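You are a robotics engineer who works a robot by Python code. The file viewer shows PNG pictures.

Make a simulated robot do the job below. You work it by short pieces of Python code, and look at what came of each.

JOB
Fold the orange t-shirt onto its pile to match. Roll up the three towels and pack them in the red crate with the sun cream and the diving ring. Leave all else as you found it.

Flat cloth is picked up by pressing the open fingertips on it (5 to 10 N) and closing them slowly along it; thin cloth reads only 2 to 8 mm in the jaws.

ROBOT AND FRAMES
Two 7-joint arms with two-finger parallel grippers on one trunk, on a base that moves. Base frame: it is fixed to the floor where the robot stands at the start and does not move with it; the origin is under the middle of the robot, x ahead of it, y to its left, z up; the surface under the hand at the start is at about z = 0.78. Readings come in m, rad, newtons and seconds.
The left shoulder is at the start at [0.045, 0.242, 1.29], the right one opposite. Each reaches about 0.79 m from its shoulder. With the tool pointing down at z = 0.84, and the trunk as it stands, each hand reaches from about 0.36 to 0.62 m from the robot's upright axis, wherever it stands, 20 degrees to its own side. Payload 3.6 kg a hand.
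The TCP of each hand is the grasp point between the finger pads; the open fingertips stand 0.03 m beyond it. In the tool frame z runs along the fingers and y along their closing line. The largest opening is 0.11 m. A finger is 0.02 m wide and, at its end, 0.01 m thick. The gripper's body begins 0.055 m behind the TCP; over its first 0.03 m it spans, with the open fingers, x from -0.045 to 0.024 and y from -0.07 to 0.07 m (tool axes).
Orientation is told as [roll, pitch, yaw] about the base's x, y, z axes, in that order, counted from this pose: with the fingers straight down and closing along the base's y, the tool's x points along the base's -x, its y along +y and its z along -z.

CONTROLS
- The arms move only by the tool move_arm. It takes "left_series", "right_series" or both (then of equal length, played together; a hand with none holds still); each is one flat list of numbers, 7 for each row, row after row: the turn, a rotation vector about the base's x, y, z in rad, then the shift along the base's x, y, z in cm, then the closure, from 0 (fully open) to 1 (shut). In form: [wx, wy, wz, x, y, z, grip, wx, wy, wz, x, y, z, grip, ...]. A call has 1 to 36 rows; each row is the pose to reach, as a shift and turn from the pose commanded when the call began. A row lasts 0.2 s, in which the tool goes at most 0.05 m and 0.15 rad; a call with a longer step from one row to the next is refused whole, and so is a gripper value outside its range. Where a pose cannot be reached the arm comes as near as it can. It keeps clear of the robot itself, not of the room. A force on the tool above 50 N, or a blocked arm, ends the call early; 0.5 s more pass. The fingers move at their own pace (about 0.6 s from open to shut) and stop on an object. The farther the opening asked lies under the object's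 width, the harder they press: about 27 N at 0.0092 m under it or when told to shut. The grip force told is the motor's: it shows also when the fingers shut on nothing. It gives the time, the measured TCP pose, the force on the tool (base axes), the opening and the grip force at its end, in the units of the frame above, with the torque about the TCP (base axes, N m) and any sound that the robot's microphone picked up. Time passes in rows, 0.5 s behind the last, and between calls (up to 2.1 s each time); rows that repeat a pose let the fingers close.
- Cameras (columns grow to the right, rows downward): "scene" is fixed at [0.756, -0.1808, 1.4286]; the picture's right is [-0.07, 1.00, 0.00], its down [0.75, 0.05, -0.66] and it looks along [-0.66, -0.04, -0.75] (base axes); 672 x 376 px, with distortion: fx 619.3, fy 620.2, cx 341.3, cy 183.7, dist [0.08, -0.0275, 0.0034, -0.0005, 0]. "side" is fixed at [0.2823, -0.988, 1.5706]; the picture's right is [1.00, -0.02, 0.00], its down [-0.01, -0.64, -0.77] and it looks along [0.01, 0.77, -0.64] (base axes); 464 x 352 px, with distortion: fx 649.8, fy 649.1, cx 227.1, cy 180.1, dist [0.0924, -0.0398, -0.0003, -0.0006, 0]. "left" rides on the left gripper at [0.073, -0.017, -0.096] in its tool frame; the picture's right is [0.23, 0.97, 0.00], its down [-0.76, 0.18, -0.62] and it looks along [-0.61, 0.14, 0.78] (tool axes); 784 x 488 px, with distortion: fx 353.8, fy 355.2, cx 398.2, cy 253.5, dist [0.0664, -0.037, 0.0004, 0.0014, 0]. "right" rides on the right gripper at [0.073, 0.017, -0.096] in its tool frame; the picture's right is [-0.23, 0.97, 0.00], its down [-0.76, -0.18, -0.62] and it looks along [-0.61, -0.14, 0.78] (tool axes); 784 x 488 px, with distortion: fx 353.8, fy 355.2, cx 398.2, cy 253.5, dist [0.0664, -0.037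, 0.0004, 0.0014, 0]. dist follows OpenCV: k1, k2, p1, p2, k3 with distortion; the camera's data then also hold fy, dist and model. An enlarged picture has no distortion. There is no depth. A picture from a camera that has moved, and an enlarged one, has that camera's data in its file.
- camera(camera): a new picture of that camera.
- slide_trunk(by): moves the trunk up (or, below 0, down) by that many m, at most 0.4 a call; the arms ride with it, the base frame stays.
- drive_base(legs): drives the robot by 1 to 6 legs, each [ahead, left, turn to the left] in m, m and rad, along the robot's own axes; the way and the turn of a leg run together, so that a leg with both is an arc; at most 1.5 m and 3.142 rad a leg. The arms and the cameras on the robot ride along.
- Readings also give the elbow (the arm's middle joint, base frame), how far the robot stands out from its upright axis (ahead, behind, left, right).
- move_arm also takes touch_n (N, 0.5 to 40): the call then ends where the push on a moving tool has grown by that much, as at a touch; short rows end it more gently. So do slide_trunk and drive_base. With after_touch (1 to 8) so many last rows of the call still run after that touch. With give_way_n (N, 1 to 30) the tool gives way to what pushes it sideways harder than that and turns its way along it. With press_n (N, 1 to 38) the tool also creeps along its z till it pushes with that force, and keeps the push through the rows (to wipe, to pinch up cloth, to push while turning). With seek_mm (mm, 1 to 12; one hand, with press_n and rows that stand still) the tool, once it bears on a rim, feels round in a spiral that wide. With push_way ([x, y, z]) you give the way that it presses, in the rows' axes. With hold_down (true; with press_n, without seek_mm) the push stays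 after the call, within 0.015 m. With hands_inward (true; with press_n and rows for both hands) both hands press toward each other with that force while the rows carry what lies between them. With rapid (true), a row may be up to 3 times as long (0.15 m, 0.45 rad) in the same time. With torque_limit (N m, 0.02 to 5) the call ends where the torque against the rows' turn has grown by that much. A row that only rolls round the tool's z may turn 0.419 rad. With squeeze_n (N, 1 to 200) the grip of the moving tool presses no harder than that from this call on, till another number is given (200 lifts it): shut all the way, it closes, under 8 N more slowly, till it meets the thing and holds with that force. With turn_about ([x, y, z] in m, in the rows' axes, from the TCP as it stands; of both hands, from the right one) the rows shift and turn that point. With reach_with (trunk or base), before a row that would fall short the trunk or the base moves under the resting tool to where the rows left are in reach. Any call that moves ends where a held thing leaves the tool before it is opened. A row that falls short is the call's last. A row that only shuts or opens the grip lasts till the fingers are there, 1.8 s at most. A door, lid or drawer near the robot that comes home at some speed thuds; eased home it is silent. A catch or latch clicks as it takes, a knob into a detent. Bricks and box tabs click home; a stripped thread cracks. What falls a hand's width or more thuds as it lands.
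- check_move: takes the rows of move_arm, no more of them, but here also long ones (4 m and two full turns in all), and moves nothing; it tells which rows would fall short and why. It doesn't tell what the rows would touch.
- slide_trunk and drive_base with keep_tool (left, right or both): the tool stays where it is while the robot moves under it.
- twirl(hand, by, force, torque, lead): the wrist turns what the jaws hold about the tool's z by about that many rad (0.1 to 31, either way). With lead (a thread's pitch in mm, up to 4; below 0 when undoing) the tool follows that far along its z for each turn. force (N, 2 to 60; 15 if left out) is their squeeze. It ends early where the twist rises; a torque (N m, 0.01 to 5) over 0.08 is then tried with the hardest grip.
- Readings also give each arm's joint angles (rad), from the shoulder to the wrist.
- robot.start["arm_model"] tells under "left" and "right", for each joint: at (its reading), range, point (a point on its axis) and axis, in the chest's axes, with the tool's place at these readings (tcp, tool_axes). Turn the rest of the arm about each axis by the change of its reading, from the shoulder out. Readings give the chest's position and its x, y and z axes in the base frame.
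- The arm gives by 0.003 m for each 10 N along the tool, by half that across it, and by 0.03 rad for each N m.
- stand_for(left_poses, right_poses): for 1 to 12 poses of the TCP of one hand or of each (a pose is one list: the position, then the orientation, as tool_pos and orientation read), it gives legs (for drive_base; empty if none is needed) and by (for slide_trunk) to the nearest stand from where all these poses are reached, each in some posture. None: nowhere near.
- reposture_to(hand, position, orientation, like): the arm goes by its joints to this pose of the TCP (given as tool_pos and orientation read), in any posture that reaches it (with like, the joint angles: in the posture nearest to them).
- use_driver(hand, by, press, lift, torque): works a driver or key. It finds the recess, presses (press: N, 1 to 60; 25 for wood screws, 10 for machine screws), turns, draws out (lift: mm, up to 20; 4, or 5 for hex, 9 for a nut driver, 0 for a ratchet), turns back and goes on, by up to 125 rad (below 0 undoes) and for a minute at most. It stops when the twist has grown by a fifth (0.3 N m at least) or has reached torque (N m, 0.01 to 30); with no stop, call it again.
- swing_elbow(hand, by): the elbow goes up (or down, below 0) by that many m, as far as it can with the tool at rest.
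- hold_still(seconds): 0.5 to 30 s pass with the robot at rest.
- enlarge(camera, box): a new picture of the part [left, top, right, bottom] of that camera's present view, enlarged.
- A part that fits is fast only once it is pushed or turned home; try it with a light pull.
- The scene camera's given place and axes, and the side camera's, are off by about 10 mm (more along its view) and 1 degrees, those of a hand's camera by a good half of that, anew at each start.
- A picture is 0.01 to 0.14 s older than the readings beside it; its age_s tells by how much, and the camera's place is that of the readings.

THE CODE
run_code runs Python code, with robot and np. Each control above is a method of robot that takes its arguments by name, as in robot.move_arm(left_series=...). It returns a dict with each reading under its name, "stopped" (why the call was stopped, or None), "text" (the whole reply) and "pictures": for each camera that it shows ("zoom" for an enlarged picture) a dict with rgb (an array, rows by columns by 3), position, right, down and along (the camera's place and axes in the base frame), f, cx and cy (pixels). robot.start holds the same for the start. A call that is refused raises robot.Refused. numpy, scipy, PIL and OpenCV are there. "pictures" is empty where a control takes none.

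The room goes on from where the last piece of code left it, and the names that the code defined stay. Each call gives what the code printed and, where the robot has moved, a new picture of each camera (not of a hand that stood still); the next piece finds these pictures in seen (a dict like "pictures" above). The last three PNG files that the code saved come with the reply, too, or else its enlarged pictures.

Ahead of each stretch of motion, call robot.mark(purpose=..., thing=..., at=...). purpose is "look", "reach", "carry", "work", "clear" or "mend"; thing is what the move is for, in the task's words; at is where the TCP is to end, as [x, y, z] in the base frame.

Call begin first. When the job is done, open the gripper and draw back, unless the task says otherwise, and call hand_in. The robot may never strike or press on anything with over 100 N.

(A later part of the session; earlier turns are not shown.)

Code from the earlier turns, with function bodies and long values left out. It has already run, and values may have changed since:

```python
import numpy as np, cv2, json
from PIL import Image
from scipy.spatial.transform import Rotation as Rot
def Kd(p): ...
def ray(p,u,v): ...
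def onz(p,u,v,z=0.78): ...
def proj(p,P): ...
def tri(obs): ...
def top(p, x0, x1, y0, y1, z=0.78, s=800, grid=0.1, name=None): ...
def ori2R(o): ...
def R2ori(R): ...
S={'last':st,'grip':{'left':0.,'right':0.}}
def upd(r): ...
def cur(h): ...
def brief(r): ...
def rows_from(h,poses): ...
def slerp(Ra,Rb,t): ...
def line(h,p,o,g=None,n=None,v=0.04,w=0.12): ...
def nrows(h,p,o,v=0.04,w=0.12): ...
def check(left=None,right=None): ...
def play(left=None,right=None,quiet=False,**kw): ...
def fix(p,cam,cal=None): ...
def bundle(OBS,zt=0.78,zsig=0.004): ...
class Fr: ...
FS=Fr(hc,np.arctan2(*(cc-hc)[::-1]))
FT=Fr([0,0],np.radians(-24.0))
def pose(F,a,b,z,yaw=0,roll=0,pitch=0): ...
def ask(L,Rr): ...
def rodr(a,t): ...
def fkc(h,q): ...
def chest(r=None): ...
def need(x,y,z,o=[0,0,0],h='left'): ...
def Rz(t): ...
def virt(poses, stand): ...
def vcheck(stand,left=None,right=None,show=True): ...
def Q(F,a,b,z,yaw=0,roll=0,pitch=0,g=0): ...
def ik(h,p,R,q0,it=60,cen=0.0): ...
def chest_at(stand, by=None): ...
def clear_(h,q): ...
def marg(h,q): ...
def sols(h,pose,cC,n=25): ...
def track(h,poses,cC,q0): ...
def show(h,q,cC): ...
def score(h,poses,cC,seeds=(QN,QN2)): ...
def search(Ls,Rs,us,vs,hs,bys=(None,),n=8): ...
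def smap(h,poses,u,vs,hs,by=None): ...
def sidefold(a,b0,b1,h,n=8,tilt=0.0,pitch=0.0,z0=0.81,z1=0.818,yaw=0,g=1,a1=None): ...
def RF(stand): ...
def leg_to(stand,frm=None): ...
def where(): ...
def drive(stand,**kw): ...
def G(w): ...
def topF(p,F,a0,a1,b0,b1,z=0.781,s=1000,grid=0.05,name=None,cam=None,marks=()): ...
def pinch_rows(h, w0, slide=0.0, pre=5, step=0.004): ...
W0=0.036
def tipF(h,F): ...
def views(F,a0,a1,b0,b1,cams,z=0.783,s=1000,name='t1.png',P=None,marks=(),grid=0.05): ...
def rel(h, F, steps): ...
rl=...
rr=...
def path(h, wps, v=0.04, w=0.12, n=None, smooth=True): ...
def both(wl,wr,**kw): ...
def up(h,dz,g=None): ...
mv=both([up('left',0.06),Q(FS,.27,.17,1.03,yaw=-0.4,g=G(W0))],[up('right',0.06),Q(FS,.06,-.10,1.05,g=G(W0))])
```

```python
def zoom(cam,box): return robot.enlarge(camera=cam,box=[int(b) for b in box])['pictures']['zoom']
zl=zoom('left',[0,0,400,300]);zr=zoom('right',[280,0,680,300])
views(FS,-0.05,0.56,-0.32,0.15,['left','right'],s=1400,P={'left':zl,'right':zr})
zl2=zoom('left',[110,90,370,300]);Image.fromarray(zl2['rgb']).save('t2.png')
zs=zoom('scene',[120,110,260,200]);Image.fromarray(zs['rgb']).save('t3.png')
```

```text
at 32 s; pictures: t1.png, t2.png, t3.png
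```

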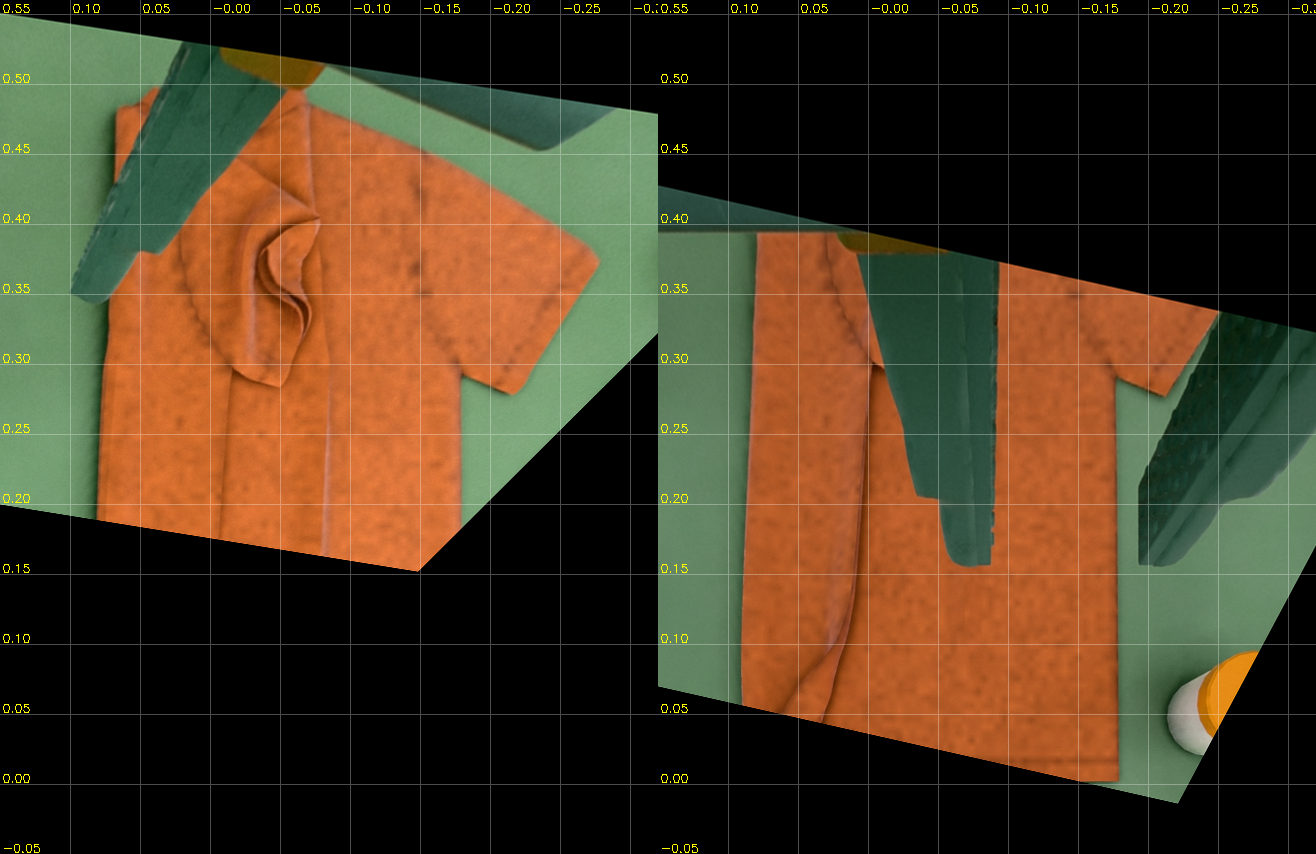

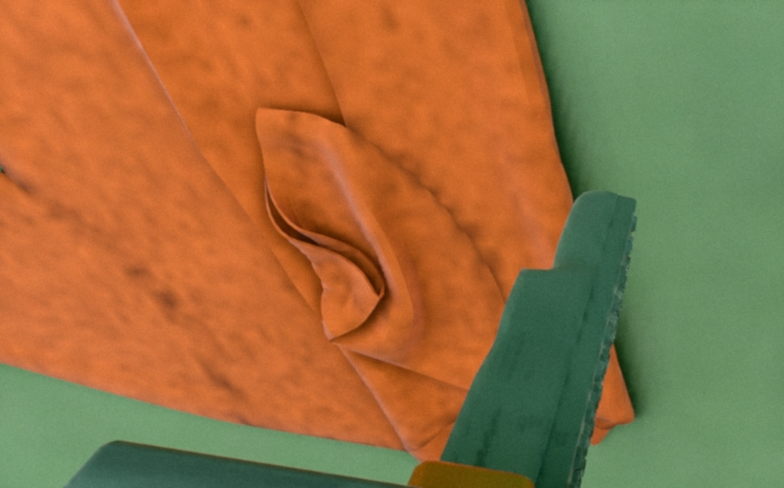

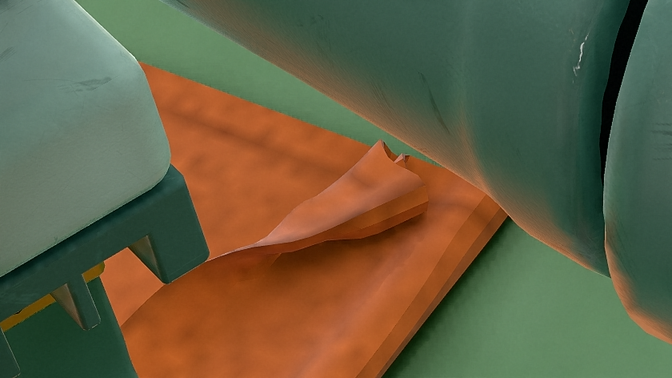

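```python
far2=[Q(FS,.365,-.26,.81)]+sidefold(.365,-.27,.035,.11,n=2,tilt=0.3,pitch=-0.5)
near2=[Q(FS,.025,-.168,.81)]+sidefold(.025,-.165,-.04,.045,n=2,tilt=0.7)
r2=search(near2,far2,[0.03,0.015],np.arange(-0.9,-0.55,0.03),np.arange(0.5,1.4,0.08))
print(S['last']['left_joint angles'],S['last']['right_joint angles'])
for s in r2[:4]:
    Ls=[Q(FS,.025,-.168,.93)]+near2;Rs=[Q(FS,.365,-.26,.93)]+far2
    vcheck(s[1],Ls,Rs)
```

```text
0.16 [ 0.03 -0.66  0.82] None L 0.16 [ 1.5 -0.2 -1.6  1.7  1.9 -2.   1.8] R 0.49 [ 1.3  1.3 -1.3  1.7  2.  -1.7  1.7]
0.15 [ 0.03 -0.69  0.9 ] None L 0.15 [ 1.5 -0.3 -1.6  1.6  1.9 -2.   1.7] R 0.51 [ 1.3  1.3 -1.3  1.7  2.  -1.7  1.7]
0.14 [ 0.02 -0.63  0.74] None L 0.14 [ 1.5 -0.3 -1.6  1.7  1.9 -2.   1.9] R 0.43 [ 1.4  1.2 -1.3  1.6  2.  -1.8  1.6]
0.13 [ 0.02 -0.6   0.66] None L 0.13 [ 1.5 -0.3 -1.6  1.7  1.9 -2.   2. ] R 0.41 [ 1.4  1.1 -1.2  1.6  1.9 -1.8  1.6]
0.13 [ 0.02 -0.66  0.82] None L 0.13 [ 1.5 -0.3 -1.6  1.6  1.9 -2.   1.8] R 0.45 [ 1.4  1.2 -1.3  1.6  2.  -1.7  1.7]
0.11 [ 0.02 -0.57  0.58] None L 0.11 [ 1.5 -0.3 -1.7  1.7  1.9 -1.9  2.1] R 0.38 [ 1.4  1.  -1.2  1.5  1.9 -1.8  1.6]
0.1 [ 0.03 -0.63  0.74] None L 0.1 [ 1.5 -0.2 -1.7  1.7  1.9 -2.   1.9] R 0.46 [ 1.4  1.2 -1.3  1.7  1.9 -1.8  1.7]
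0.07 [ 0.03 -0.63  0.82] None L 0.07 [ 1.5 -0.3 -1.6  1.6  1.9 -2.   1.9] R 0.62 [ 1.3  1.3 -1.3  1.7  2.  -1.7  1.6]
[2.513, 1.009, -2.021, 1.909, 2.587, -1.95, 1.951] [2.053, 0.195, -1.426, 1.29, 2.576, -2.285, 1.073]
[ 0.03 -0.66  0.82] every row is in reach
[ 0.03 -0.69  0.9 ] every row is in reach
[ 0.02 -0.63  0.74] every row is in reach
[ 0.02 -0.6   0.66] every row is in reach
at 32 s; pictures: scene, side
```

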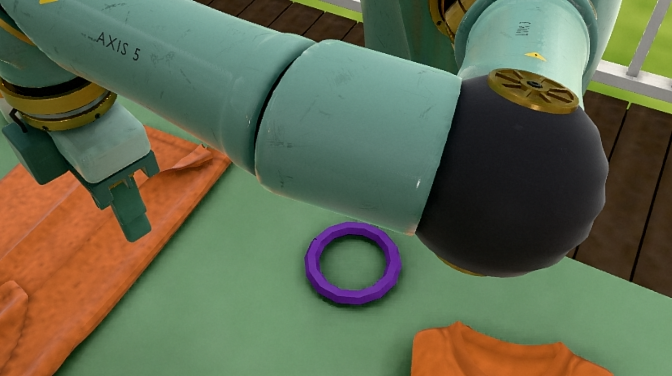

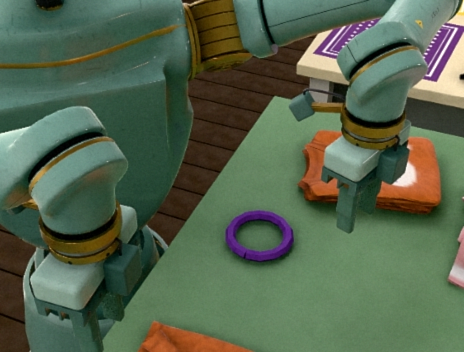

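```python
ST2=(0.018,-0.655,0.80)
def leg_path(stand):
    a,l,th=leg_to(stand);bx,by,bh=S['last']['robot x, y, heading'];p=np.array([bx,by]);us=[]
    for k in range(40):
        p=p+Rz(bh+th*(k+.5)/40)[:2,:2]@np.array([a,l])/40;us.append(FT.l(p))
    us=np.array(us);return us[:,0].min().round(3),us[:,0].max().round(3)
print(leg_to(ST2),leg_path(ST2))
robot.mark(purpose="reach",thing="the orange t-shirt's right sleeve and hem corner",at=list(map(float,FS.w(.36,-.255,.92))))
r=drive(ST2)
if not r['stopped']:
    mv=both([Q(FS,.03,-.165,.93,g=G(0.026))],[Q(FS,.35,-.25,.93,g=G(0.026))])
    if 'every row' in check(**mv)['text']: r=play(**mv)
```

```text
[0.0037807905751533126, -0.703025973117764, 1.628120979521361] (np.float64(-0.115), np.float64(0.018))
t 36.9 stopped: None
  left [0.0847, -0.1371, 1.0296] [-0.003, -0.002, 0.892] F [0.2, 0.0, 0.2] open 0.037 g 0.1 elb [-0.19, -0.0441, 1.1981]
  right [0.285, -0.4139, 1.05] [0.002, 0.0, 1.29] F [-0.3, -0.1, -0.1] open 0.0344 g 0.0 elb [0.2451, -0.6921, 1.163]
  base [-0.2383, -0.5971, 0.397] chest [-0.1569, -0.5633, 1.0948] [0.8932, 0.3762, -0.2462] trunk [-0.205, 0.558]
  > cut short: leg 1
stand [ 0.025 -0.642  0.816]
every row is in reach
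t 40.7 stopped: None
  left [0.1051, -0.6217, 0.9301] [-0.005, 0.004, -0.36] F [0.5, -0.1, 0.3] open 0.025 g 0.1 elb [0.0681, -0.3391, 1.171]
  right [0.3754, -0.8132, 0.9302] [-0.005, 0.003, -0.36] F [0.0, -0.1, 0.1] open 0.0254 g 0.1 elb [0.165, -1.0099, 1.1032]
  base [-0.2384, -0.5969, 0.397] chest [-0.157, -0.5637, 1.0949] [0.8935, 0.3758, -0.2459] trunk [-0.205, 0.558]
  > left joints allow a turn about the tool's z of: [5.411, -1.745]
  > right joints allow a turn about the tool's z of: [1.222, -5.411]
at 41 s; pictures: scene, right, left, side
```

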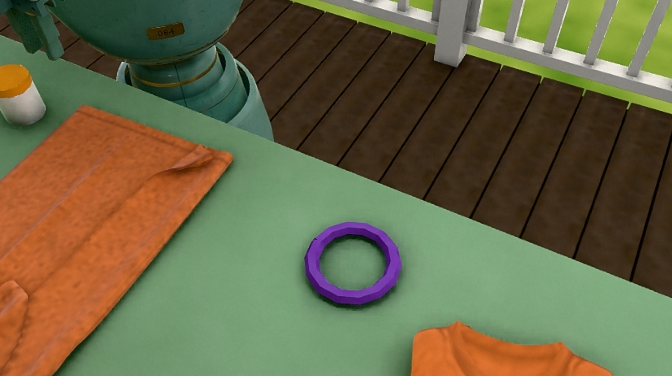

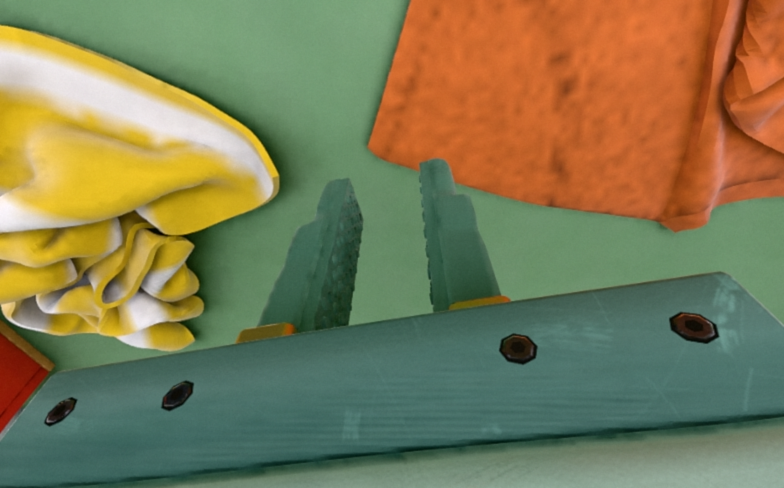

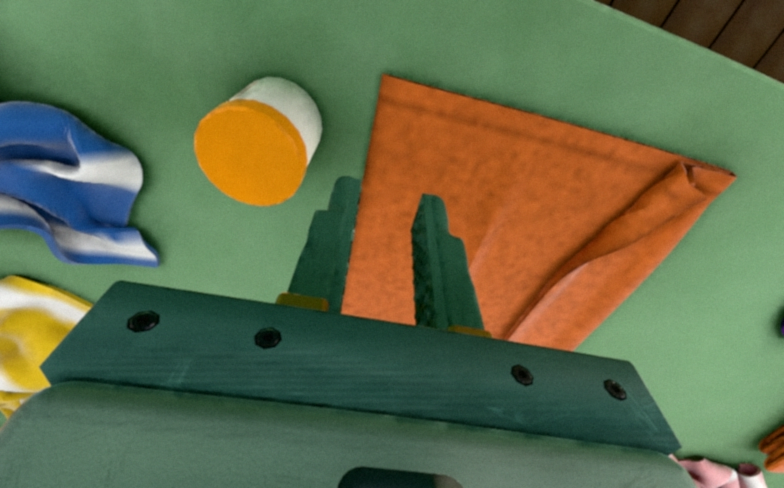

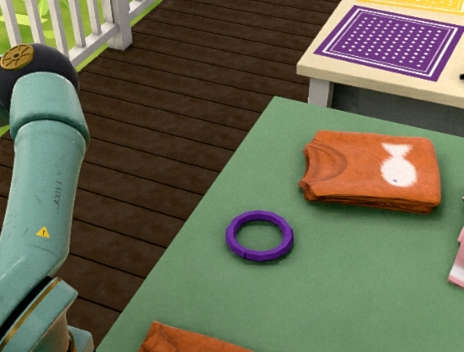

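```python
P5=dict(seen)
ims=[topF(P5['right'],FS,0.25,0.55,-0.33,0.13,s=1400,cam='right'),topF(P5['left'],FS,-0.05,0.25,-0.33,0.13,s=1400,cam='left')]
ims2=[topF(P5['scene'],FS,0.25,0.55,-0.33,0.13,s=1400,cam='scene'),topF(P5['scene'],FS,-0.05,0.25,-0.33,0.13,s=1400,cam='scene')]
Image.fromarray(np.hstack([np.vstack(ims),np.vstack(ims2)])).save('t1.png')
print(FS.l(onz(fix(P5['left'],'left'),382,74,0.781)),FS.l(onz(P5['left'],382,74,0.781)),FS.l(onz(fix(P5['right'],'right'),368,148,0.781)),FS.l(onz(P5['right'],368,148,0.781)))
```

```text
[ 0.00326694 -0.18218526] [ 0.01027892 -0.18089655] [ 0.37401128 -0.28174944] [ 0.36817543 -0.27794298]
at 41 s; pictures: t1.png
```

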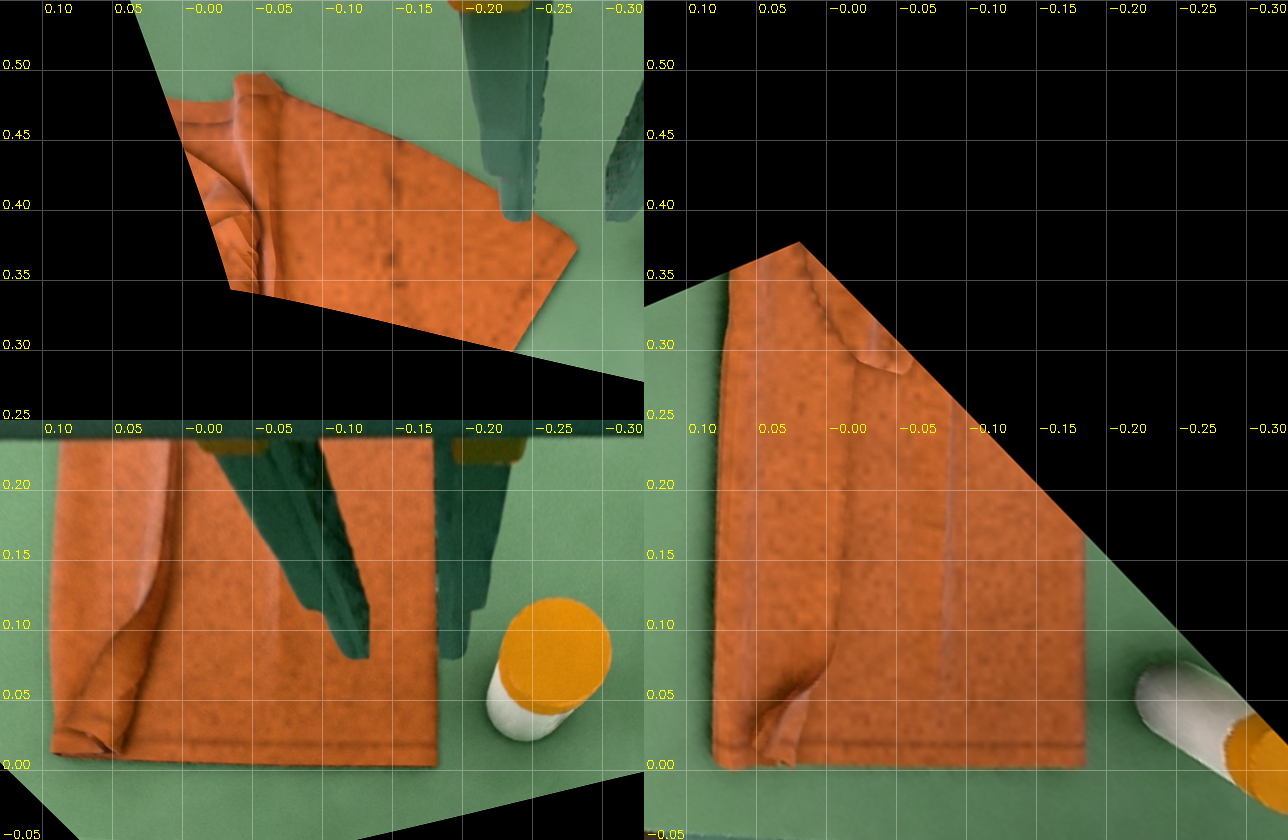

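```python
W0=0.027
gl=Q(FS,.026,-.1665,.816,g=G(W0));gr=Q(FS,.363,-.2565,.816,g=G(W0))
robot.mark(purpose="reach",thing="the orange t-shirt's right sleeve and hem corner",at=list(map(float,gr[0])))
mv=both([gl],[gr],v=0.03)
r=play(**mv)
if not r['stopped']:
    robot.mark(purpose="work",thing="the orange t-shirt: pinch its right side",at=list(map(float,FS.w(.363,-.264,.81))))
    r=play(left=pinch_rows('left',W0,1,pre=4,step=0.0035),right=pinch_rows('right',W0,-0.7,pre=4,step=0.0035),press_n=7)
```

```text
t 41.9 stopped: None
  left [0.1017, -0.6216, 0.816] [0.004, -0.004, -0.356] F [0.2, 0.1, 0.0] open 0.025 g 0.0 elb [0.0791, -0.3491, 1.0989]
  right [0.386, -0.8227, 0.8154] [0.0, -0.002, -0.36] F [-0.4, 0.2, 0.3] open 0.0254 g 0.1 elb [0.1712, -1.0048, 1.0721]
  base [-0.2384, -0.5969, 0.397] chest [-0.157, -0.5638, 1.0945] [0.8934, 0.3758, -0.2463] trunk [-0.205, 0.558]
  > left joints allow a turn about the tool's z of: [5.236, -1.396]
  > right joints allow a turn about the tool's z of: [1.396, -4.712]
t 44.2 stopped: None
  left [0.1053, -0.6105, 0.8111] [0.002, -0.008, -0.354] F [0.6, -2.1, 6.7] open 0.0029 g 26.8 elb [0.0799, -0.3389, 1.096]
  right [0.3831, -0.8298, 0.8105] [0.014, -0.004, -0.353] F [0.2, 1.7, 7.4] open 0.0018 g 26.7 elb [0.165, -1.01, 1.071]
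  base [-0.2384, -0.5969, 0.397] chest [-0.1578, -0.5635, 1.0945] [0.8935, 0.3758, -0.2458] trunk [-0.205, 0.558]
  > left joints allow a turn about the tool's z of: [5.061, -1.396]
  > right joints allow a turn about the tool's z of: [1.396, -4.538]
at 44 s; pictures: scene, right, left, side
```

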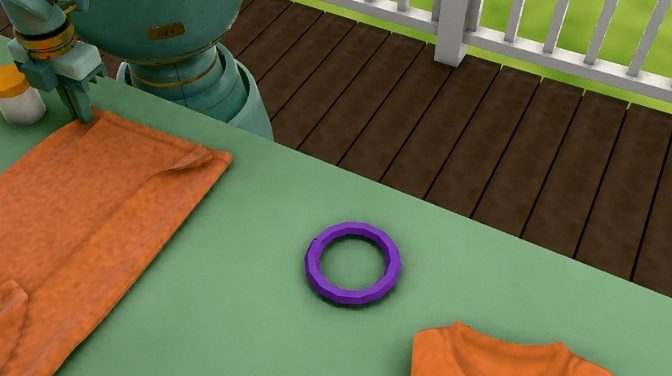

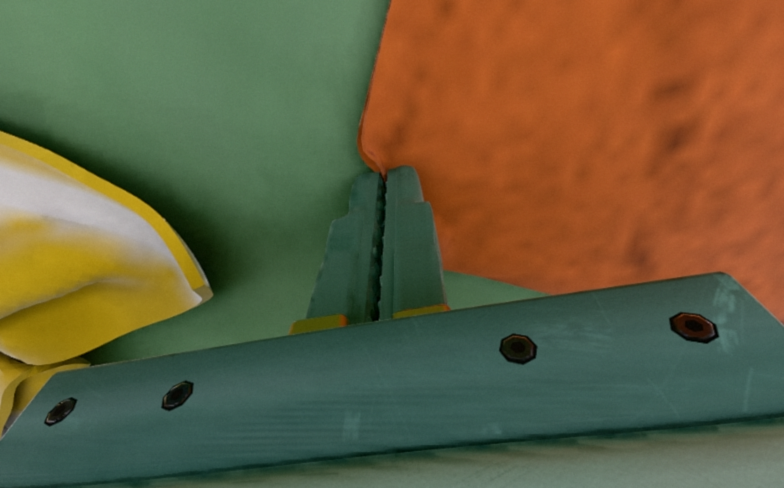

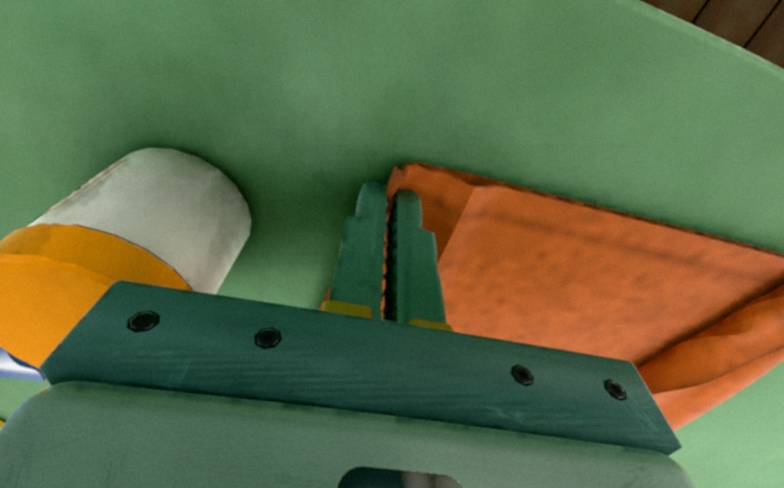

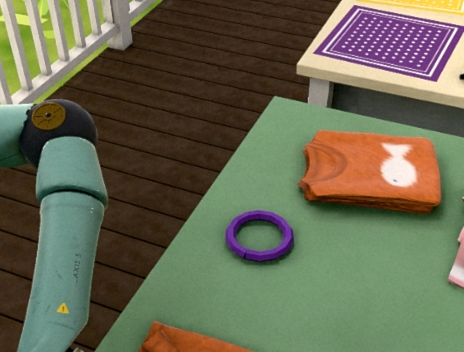

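```python
a=zoom('left',[310,130,510,280]);b=zoom('right',[300,100,480,230]);c_=zoom('scene',[30,70,170,170])
```

```text
at 44 s; pictures: 127_zoom.png, 128_zoom.png, 129_zoom.png
```

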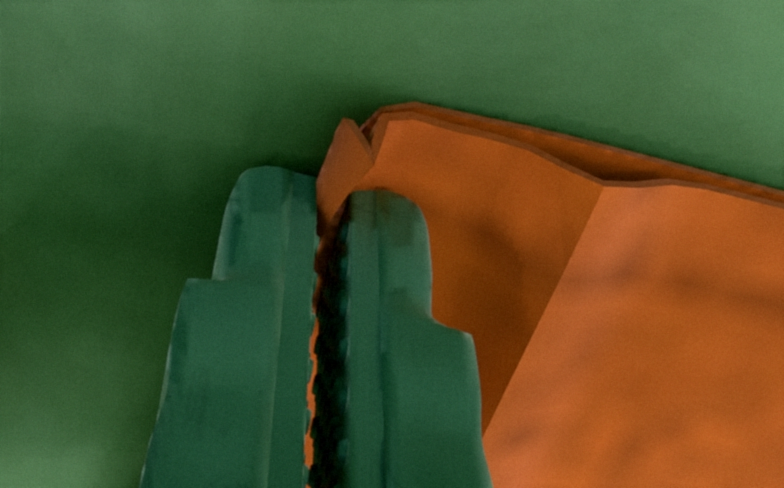

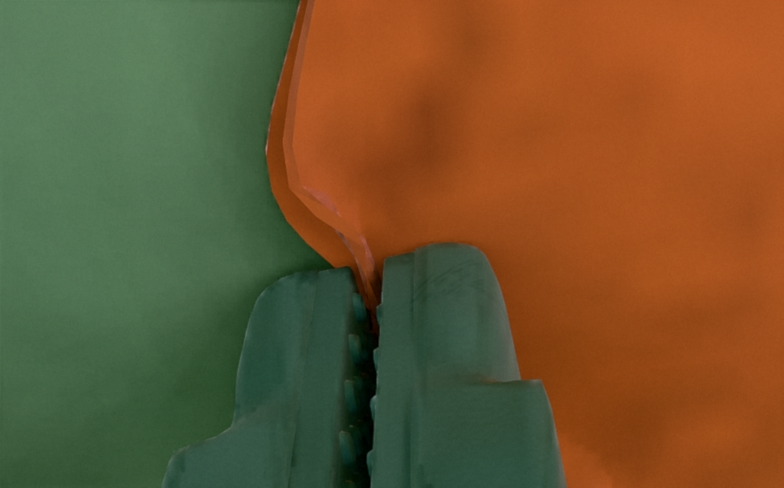

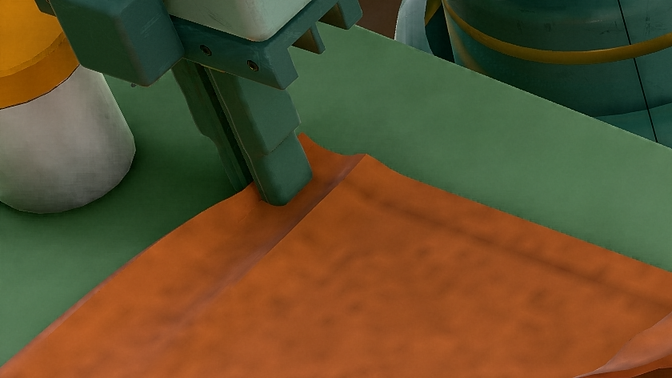

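```python
tl=tipF('left',FS);tr=tipF('right',FS);print(tl,tr)
N=12
for tilt,pit in [(0.5,-0.5),(0.4,-0.5),(0.3,-0.5),(0.2,-0.45)]:
    fl=sidefold(tl[0],tl[1],-0.046,0.048,n=N,tilt=0.6,z0=0.815,z1=0.825)
    fr=sidefold(tr[0],tr[1],0.022,0.125,n=N,tilt=tilt,pitch=pit,z0=0.815,z1=0.834,a1=tr[0]+0.008)
    t=check(left=fl,right=fr)['text']
    if 'every row' in t: break
else: raise SystemExit
print(tilt,pit)
robot.mark(purpose="work",thing="the orange t-shirt: fold its right side in",at=list(map(float,fr[-1][0])))
r=play(left=fl,right=fr)
views(FS,-0.05,0.56,-0.2,0.13,['scene','left','right'],s=1400,z=0.786,P={c:robot.camera(camera=c)['pictures'][c] for c in ['scene','left','right']})
```

```text
[ 0.02602669 -0.15515638  0.78110102] [ 0.36278796 -0.26331116  0.78050318]
right hand would fall short: row 12 (row 12: the arm is stretched; short by 0.009 m and 0.017 rad; the last pose is in reach with the trunk moved by -0.1 m; with reach_with the robot looks for a place from which the rows are in reach)
every row is in reach
0.4 -0.5
t 47.8 stopped: None
  left [0.1503, -0.4925, 0.8173] [-0.597, 0.005, -0.36] F [1.3, 0.0, 1.6] open 0.0029 g 27.0 elb [0.016, -0.1619, 1.0051]
  right [0.4824, -0.5499, 0.8258] [-0.41, -0.501, -0.361] F [-0.6, -0.1, 0.2] open 0.0018 g 26.7 elb [0.2388, -0.656, 1.044]
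  base [-0.2384, -0.5969, 0.397] chest [-0.1568, -0.5632, 1.0942] [0.8933, 0.3758, -0.2466] trunk [-0.205, 0.558]
  > left joints allow a turn about the tool's z of: [4.538, -2.618]
  > right joints allow a turn about the tool's z of: [0.873, -5.061]
at 48 s; pictures: scene, right, left, side, t1.png
```

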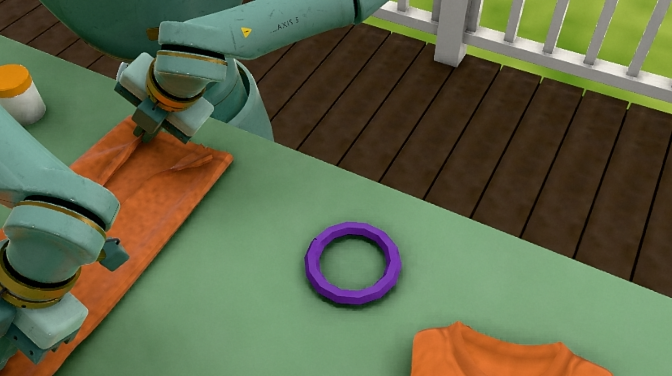

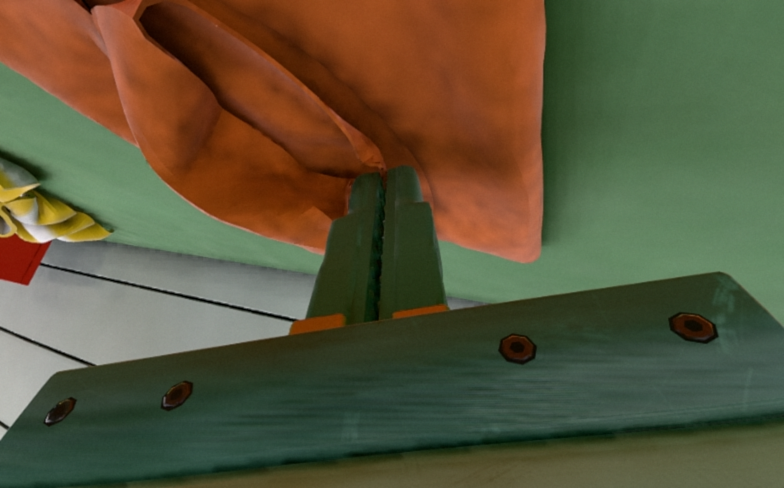

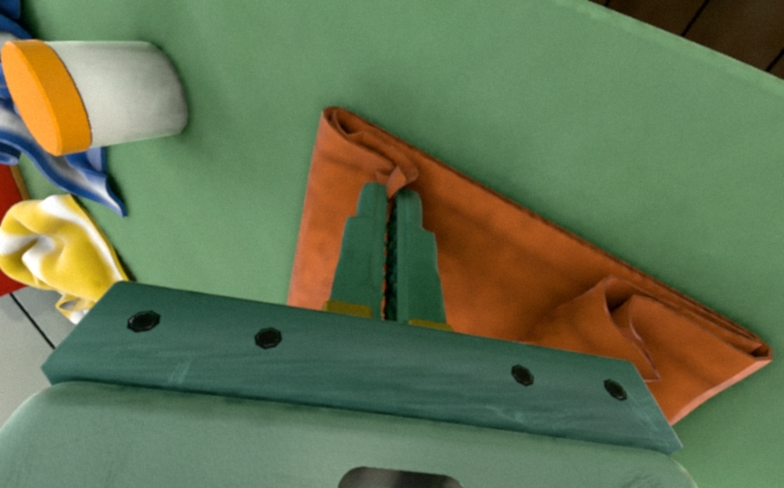

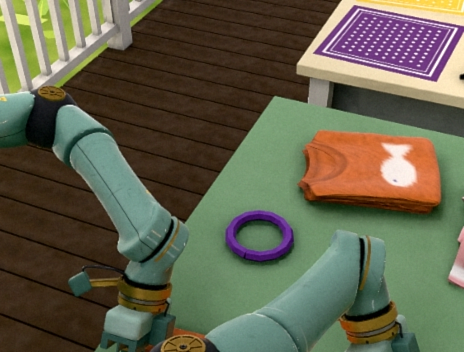

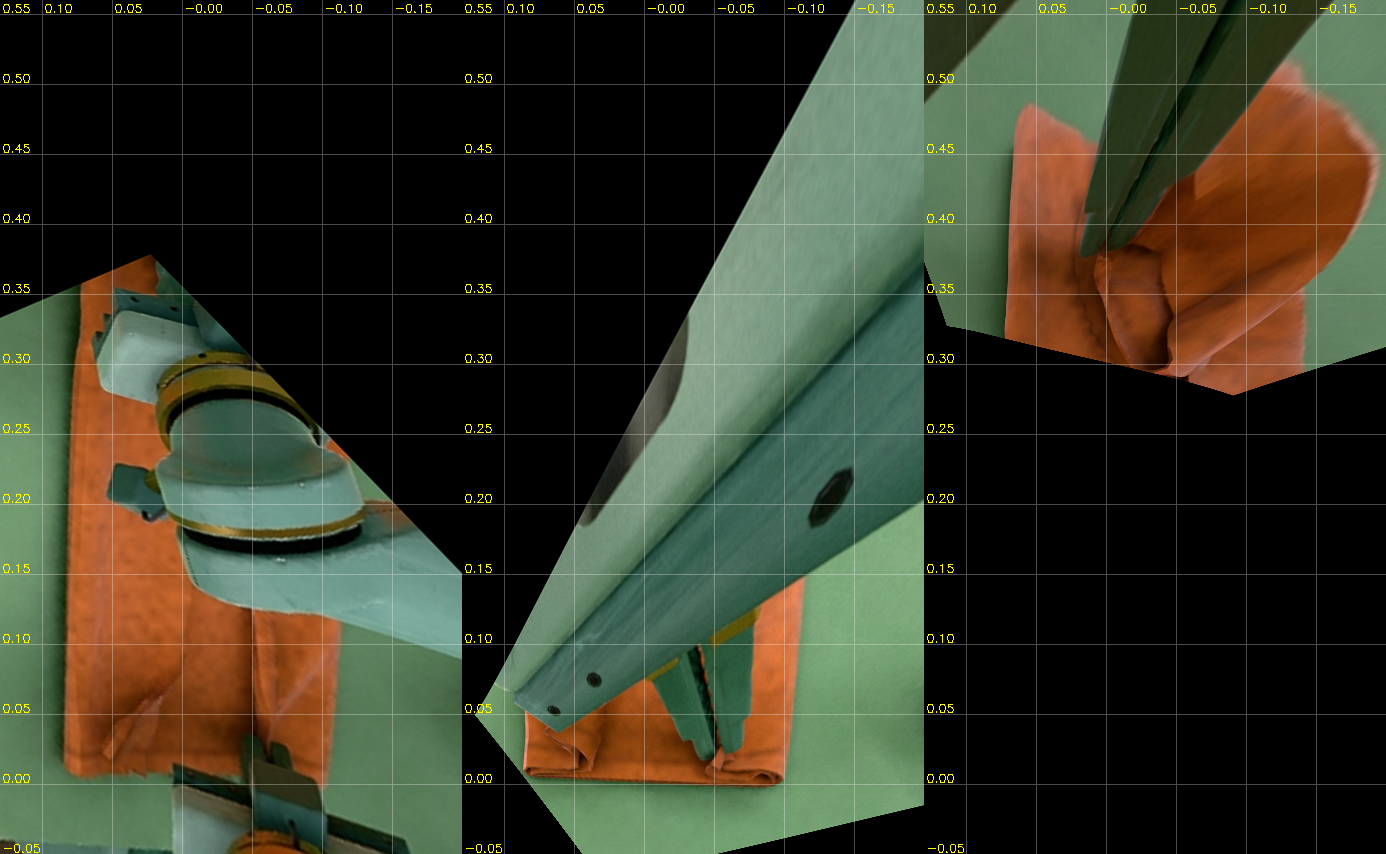

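```python
Image.fromarray(seen['right']['rgb'][:330,:600]).resize((1200,660),Image.LANCZOS).save('t1.png')
zs=zoom('scene',[40,100,240,290]);Image.fromarray(zs['rgb']).resize((1008,567),Image.LANCZOS).save('t2.png')
```

```text
at 48 s; pictures: t1.png, t2.png
```

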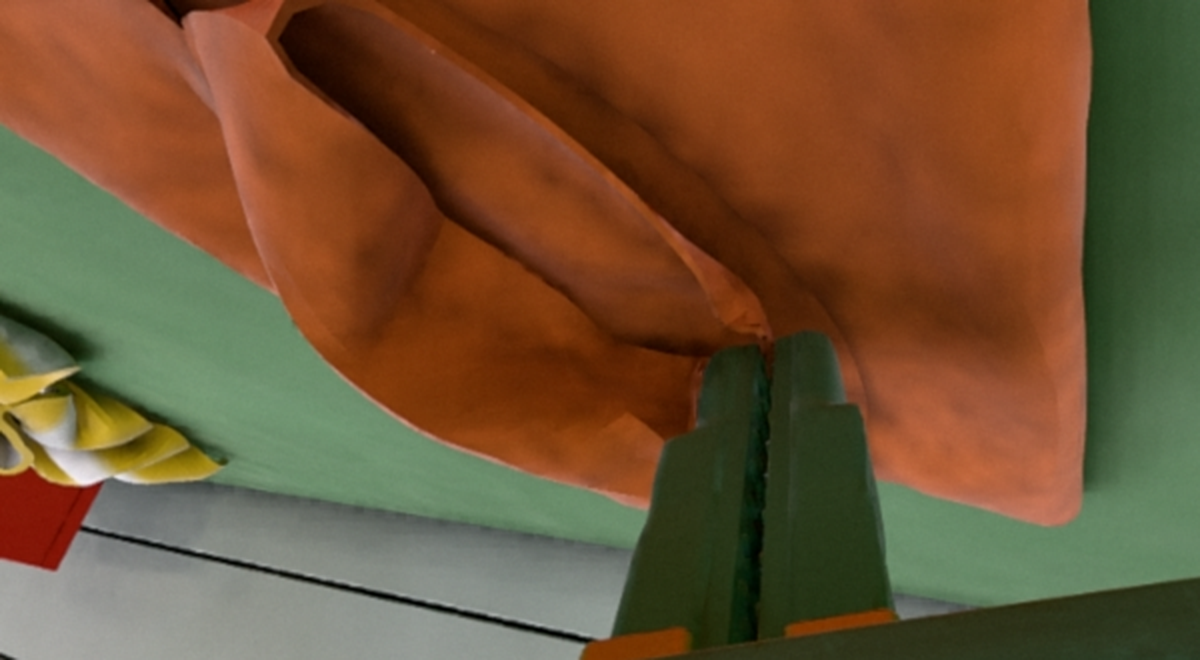

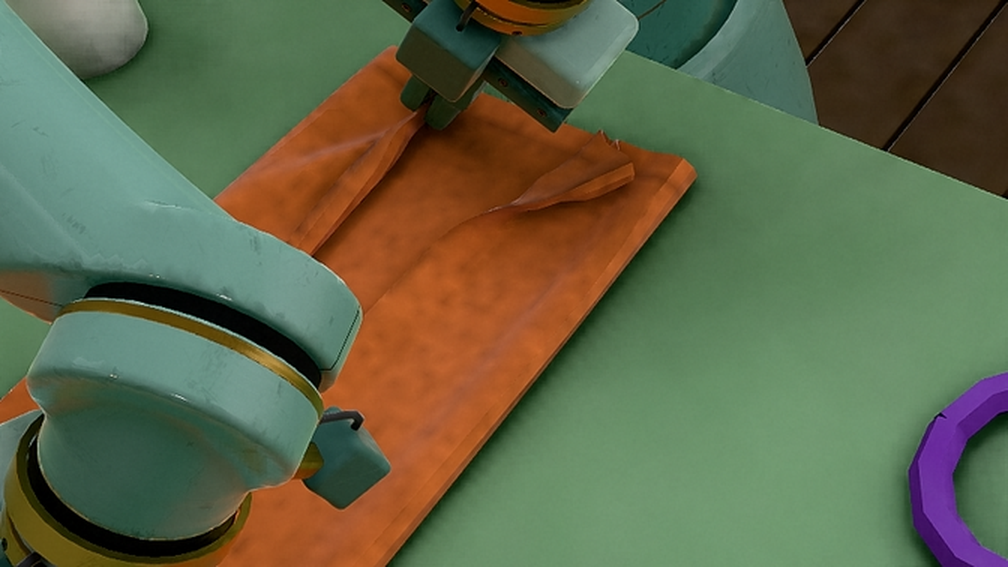

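```python
rr=rel('right',FS,[(0,.008,.006,0,(.05,0,0)),(0,.018,.008,0,(.1,0,0)),(0,.027,.007,0,(.15,0,0)),(0,.033,.004,0,(.2,0,0))])
if 'every row' in check(right=rr)['text']:
    robot.mark(purpose="work",thing="the orange t-shirt: fold its right side in",at=list(map(float,rr[-1][0])))
    r=play(right=rr)
def snap(cams): return {c:robot.camera(camera=c)['pictures'][c] for c in cams}
views(FS,-0.05,0.56,-0.2,0.13,['scene','right'],s=1400,z=0.786,P=snap(['scene','right']))
```

```text
every row is in reach
t 48.9 stopped: None
  left [0.1495, -0.4923, 0.818] [-0.597, 0.003, -0.36] F [1.4, -0.1, 1.6] open 0.0029 g 27.3 elb [0.016, -0.1619, 1.0051]
  right [0.4916, -0.5235, 0.8315] [-0.182, -0.487, -0.468] F [-1.1, -0.1, 0.1] open 0.0018 g 27.8 elb [0.246, -0.6709, 1.054]
  base [-0.2384, -0.5969, 0.397] chest [-0.1569, -0.5632, 1.0942] [0.8933, 0.3758, -0.2466] trunk [-0.205, 0.558]
  > right joints allow a turn about the tool's z of: [0.873, -5.061]
at 49 s; pictures: scene, right, side, t1.png
```

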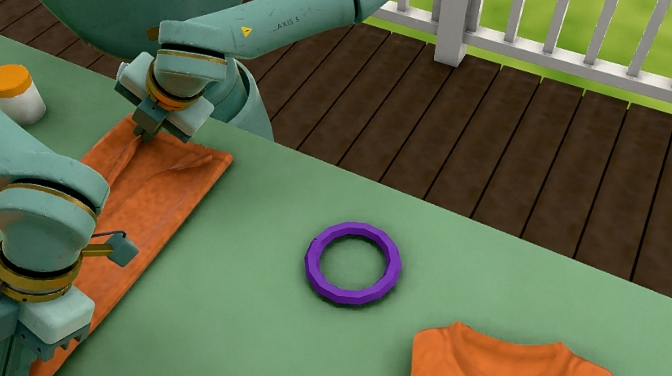

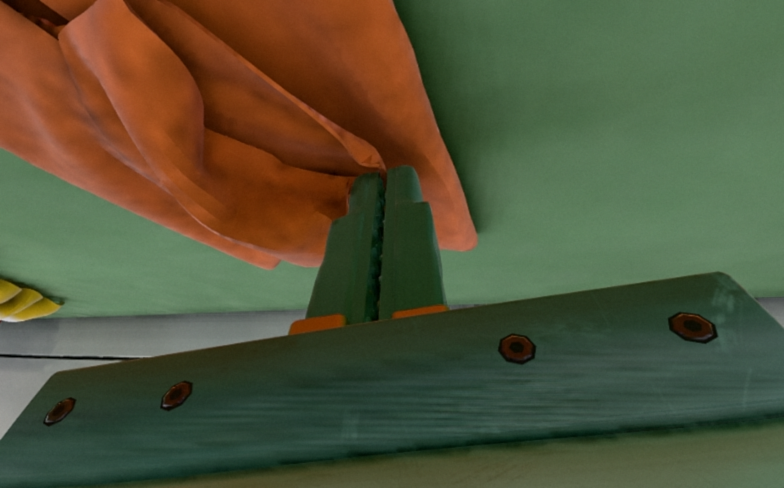

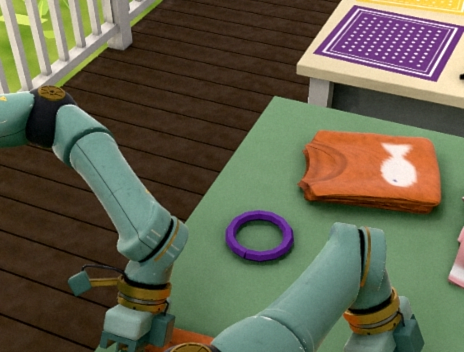

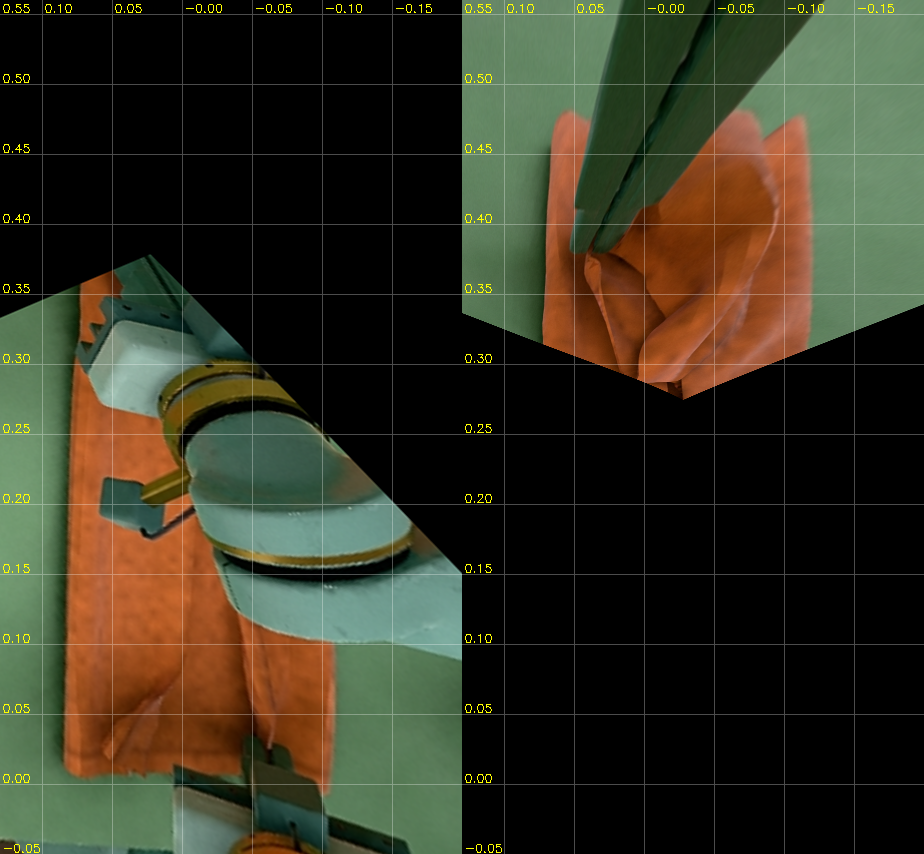

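```python
def back(h,d,g):
    p,R=cur(h);return (p-d*R[:,2],R,g)
robot.mark(purpose="clear",thing="the orange t-shirt's right side",at=list(map(float,FS.w(.27,-.08,1.0))))
l0=[back('left',0.002,G(0.02)),back('left',0.006,G(0.026)),back('left',0.02,G(0.026))]
r0=[back('right',0.0,G(0.02)),back('right',0.004,G(0.026)),back('right',0.02,G(0.026))]
def chain(h,first,wps,**kw):
    # rows 'first', then a flowing path on through wps
    keep=S['last'],dict(S['grip']);p,R,g=first[-1]
    S['last']=dict(S['last']);S['last'][h+'_tool_pos']=p;S['last'][h+'_orientation']=R2ori(R);S['grip'][h]=g
    try: out=list(first)+path(h,wps,**kw)
    finally: S['last'],S['grip']=keep
    return out
def chain2(l0,wl,r0,wr,**kw):
    n=max(len(chain('left',l0,wl,**kw))-len(l0),len(chain('right',r0,wr,**kw))-len(r0))
    return dict(left=chain('left',l0,wl,n=n,**kw),right=chain('right',r0,wr,n=n,**kw))
mv=chain2(l0,[back('left',0.06,G(0.026)),Q(FS,.06,.07,0.98,g=G(0.03))],r0,[back('right',0.06,G(0.026)),Q(FS,.28,-.12,1.0,yaw=0.35,g=G(0.03))])
if 'every row' in check(**mv)['text']: r=play(**mv)
views(FS,-0.05,0.56,-0.2,0.13,['scene','left','right'],s=1400,z=0.786,P=snap(['scene','left','right']))
```

```text
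every row is in reach
t 51.8 stopped: None
  left [0.2161, -0.4112, 0.9799] [-0.003, -0.002, -0.354] F [0.2, -0.4, 0.2] open 0.0286 g 0.0 elb [0.0289, -0.1891, 1.1788]
  right [0.3562, -0.666, 0.9996] [-0.002, -0.005, -0.004] F [0.0, 0.0, -0.1] open 0.0285 g 0.1 elb [0.2271, -0.9221, 1.142]
  base [-0.2384, -0.5968, 0.397] chest [-0.1564, -0.563, 1.0938] [0.8931, 0.3758, -0.2473] trunk [-0.205, 0.558]
  > left joints allow a turn about the tool's z of: [4.887, -2.269]
  > right joints allow a turn about the tool's z of: [1.571, -5.411]
at 52 s; pictures: scene, right, left, side, t1.png
```

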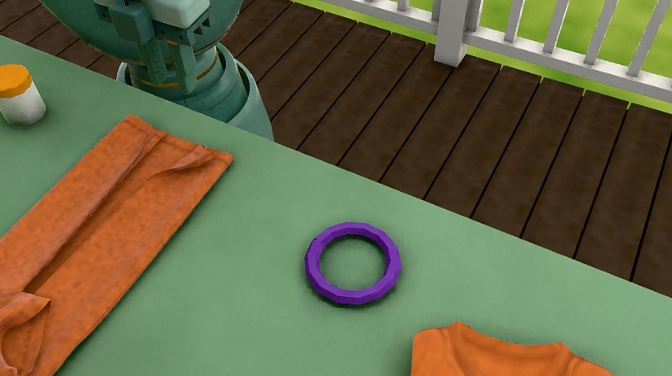

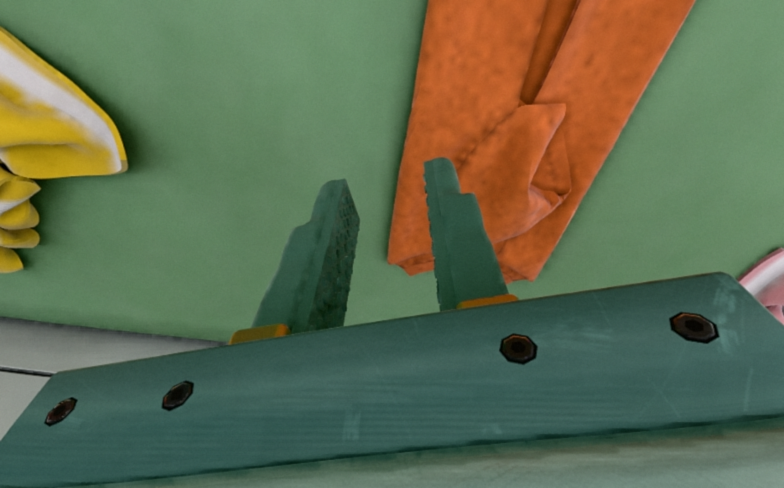

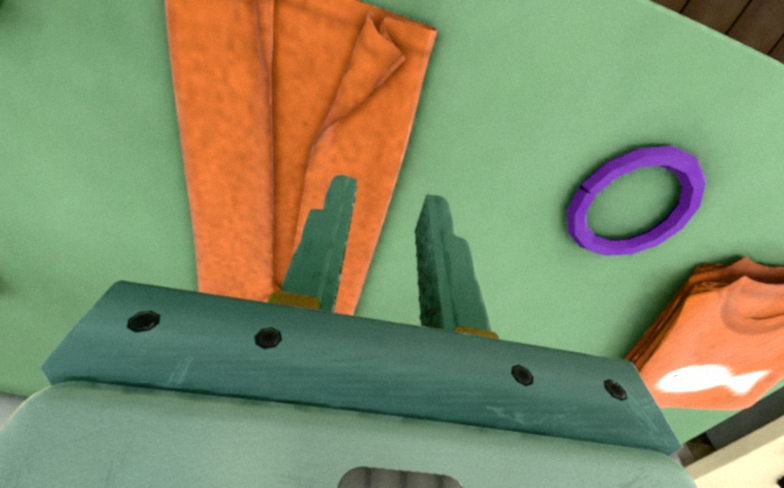

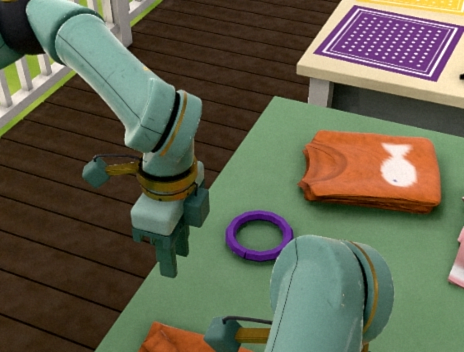

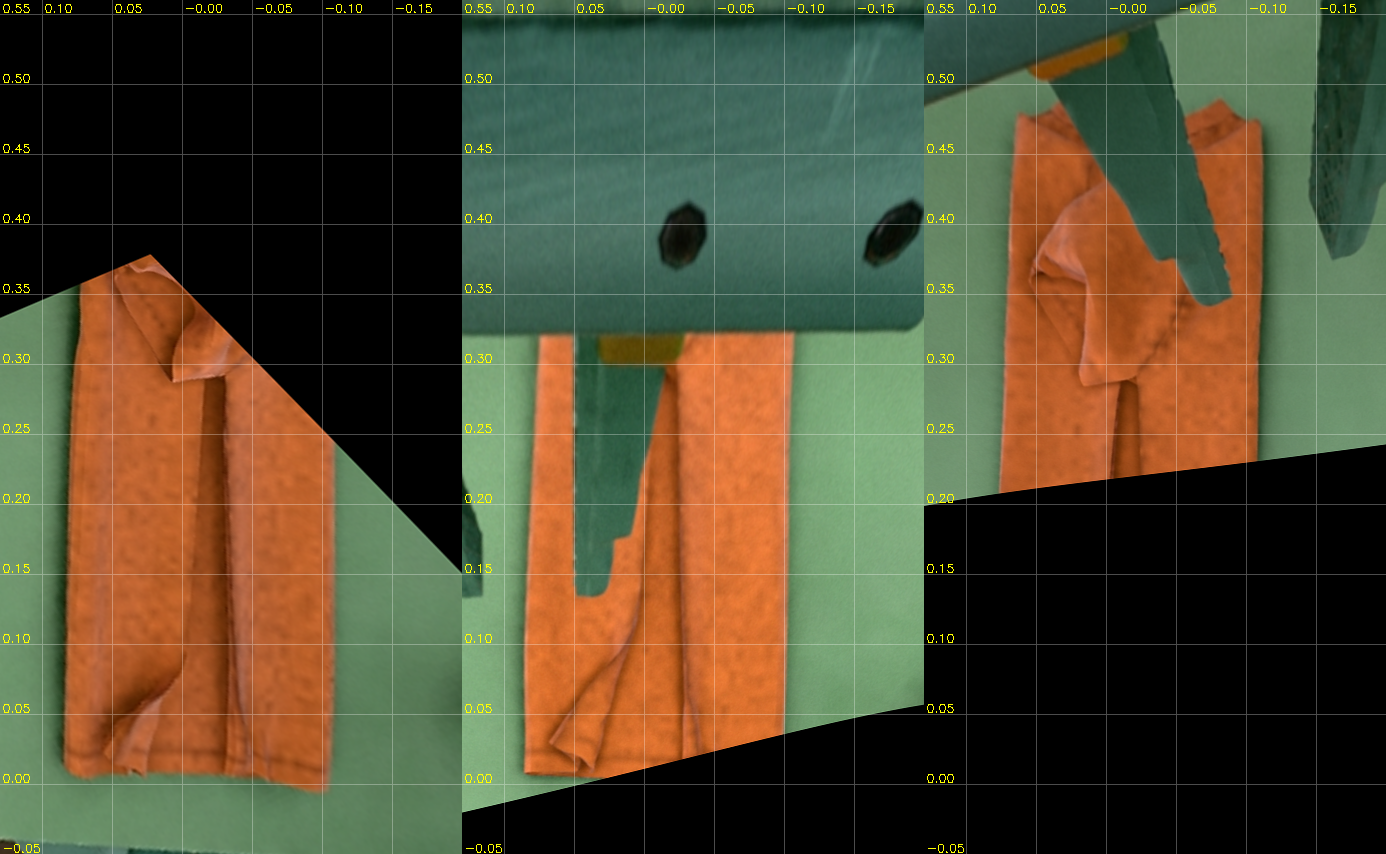

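```python
z1=zoom('left',[290,0,470,150]);z2=zoom('scene',[140,125,245,190]);z3=zoom('right',[370,80,610,300])
```

```text
at 52 s; pictures: 149_zoom.png, 150_zoom.png, 151_zoom.png
```

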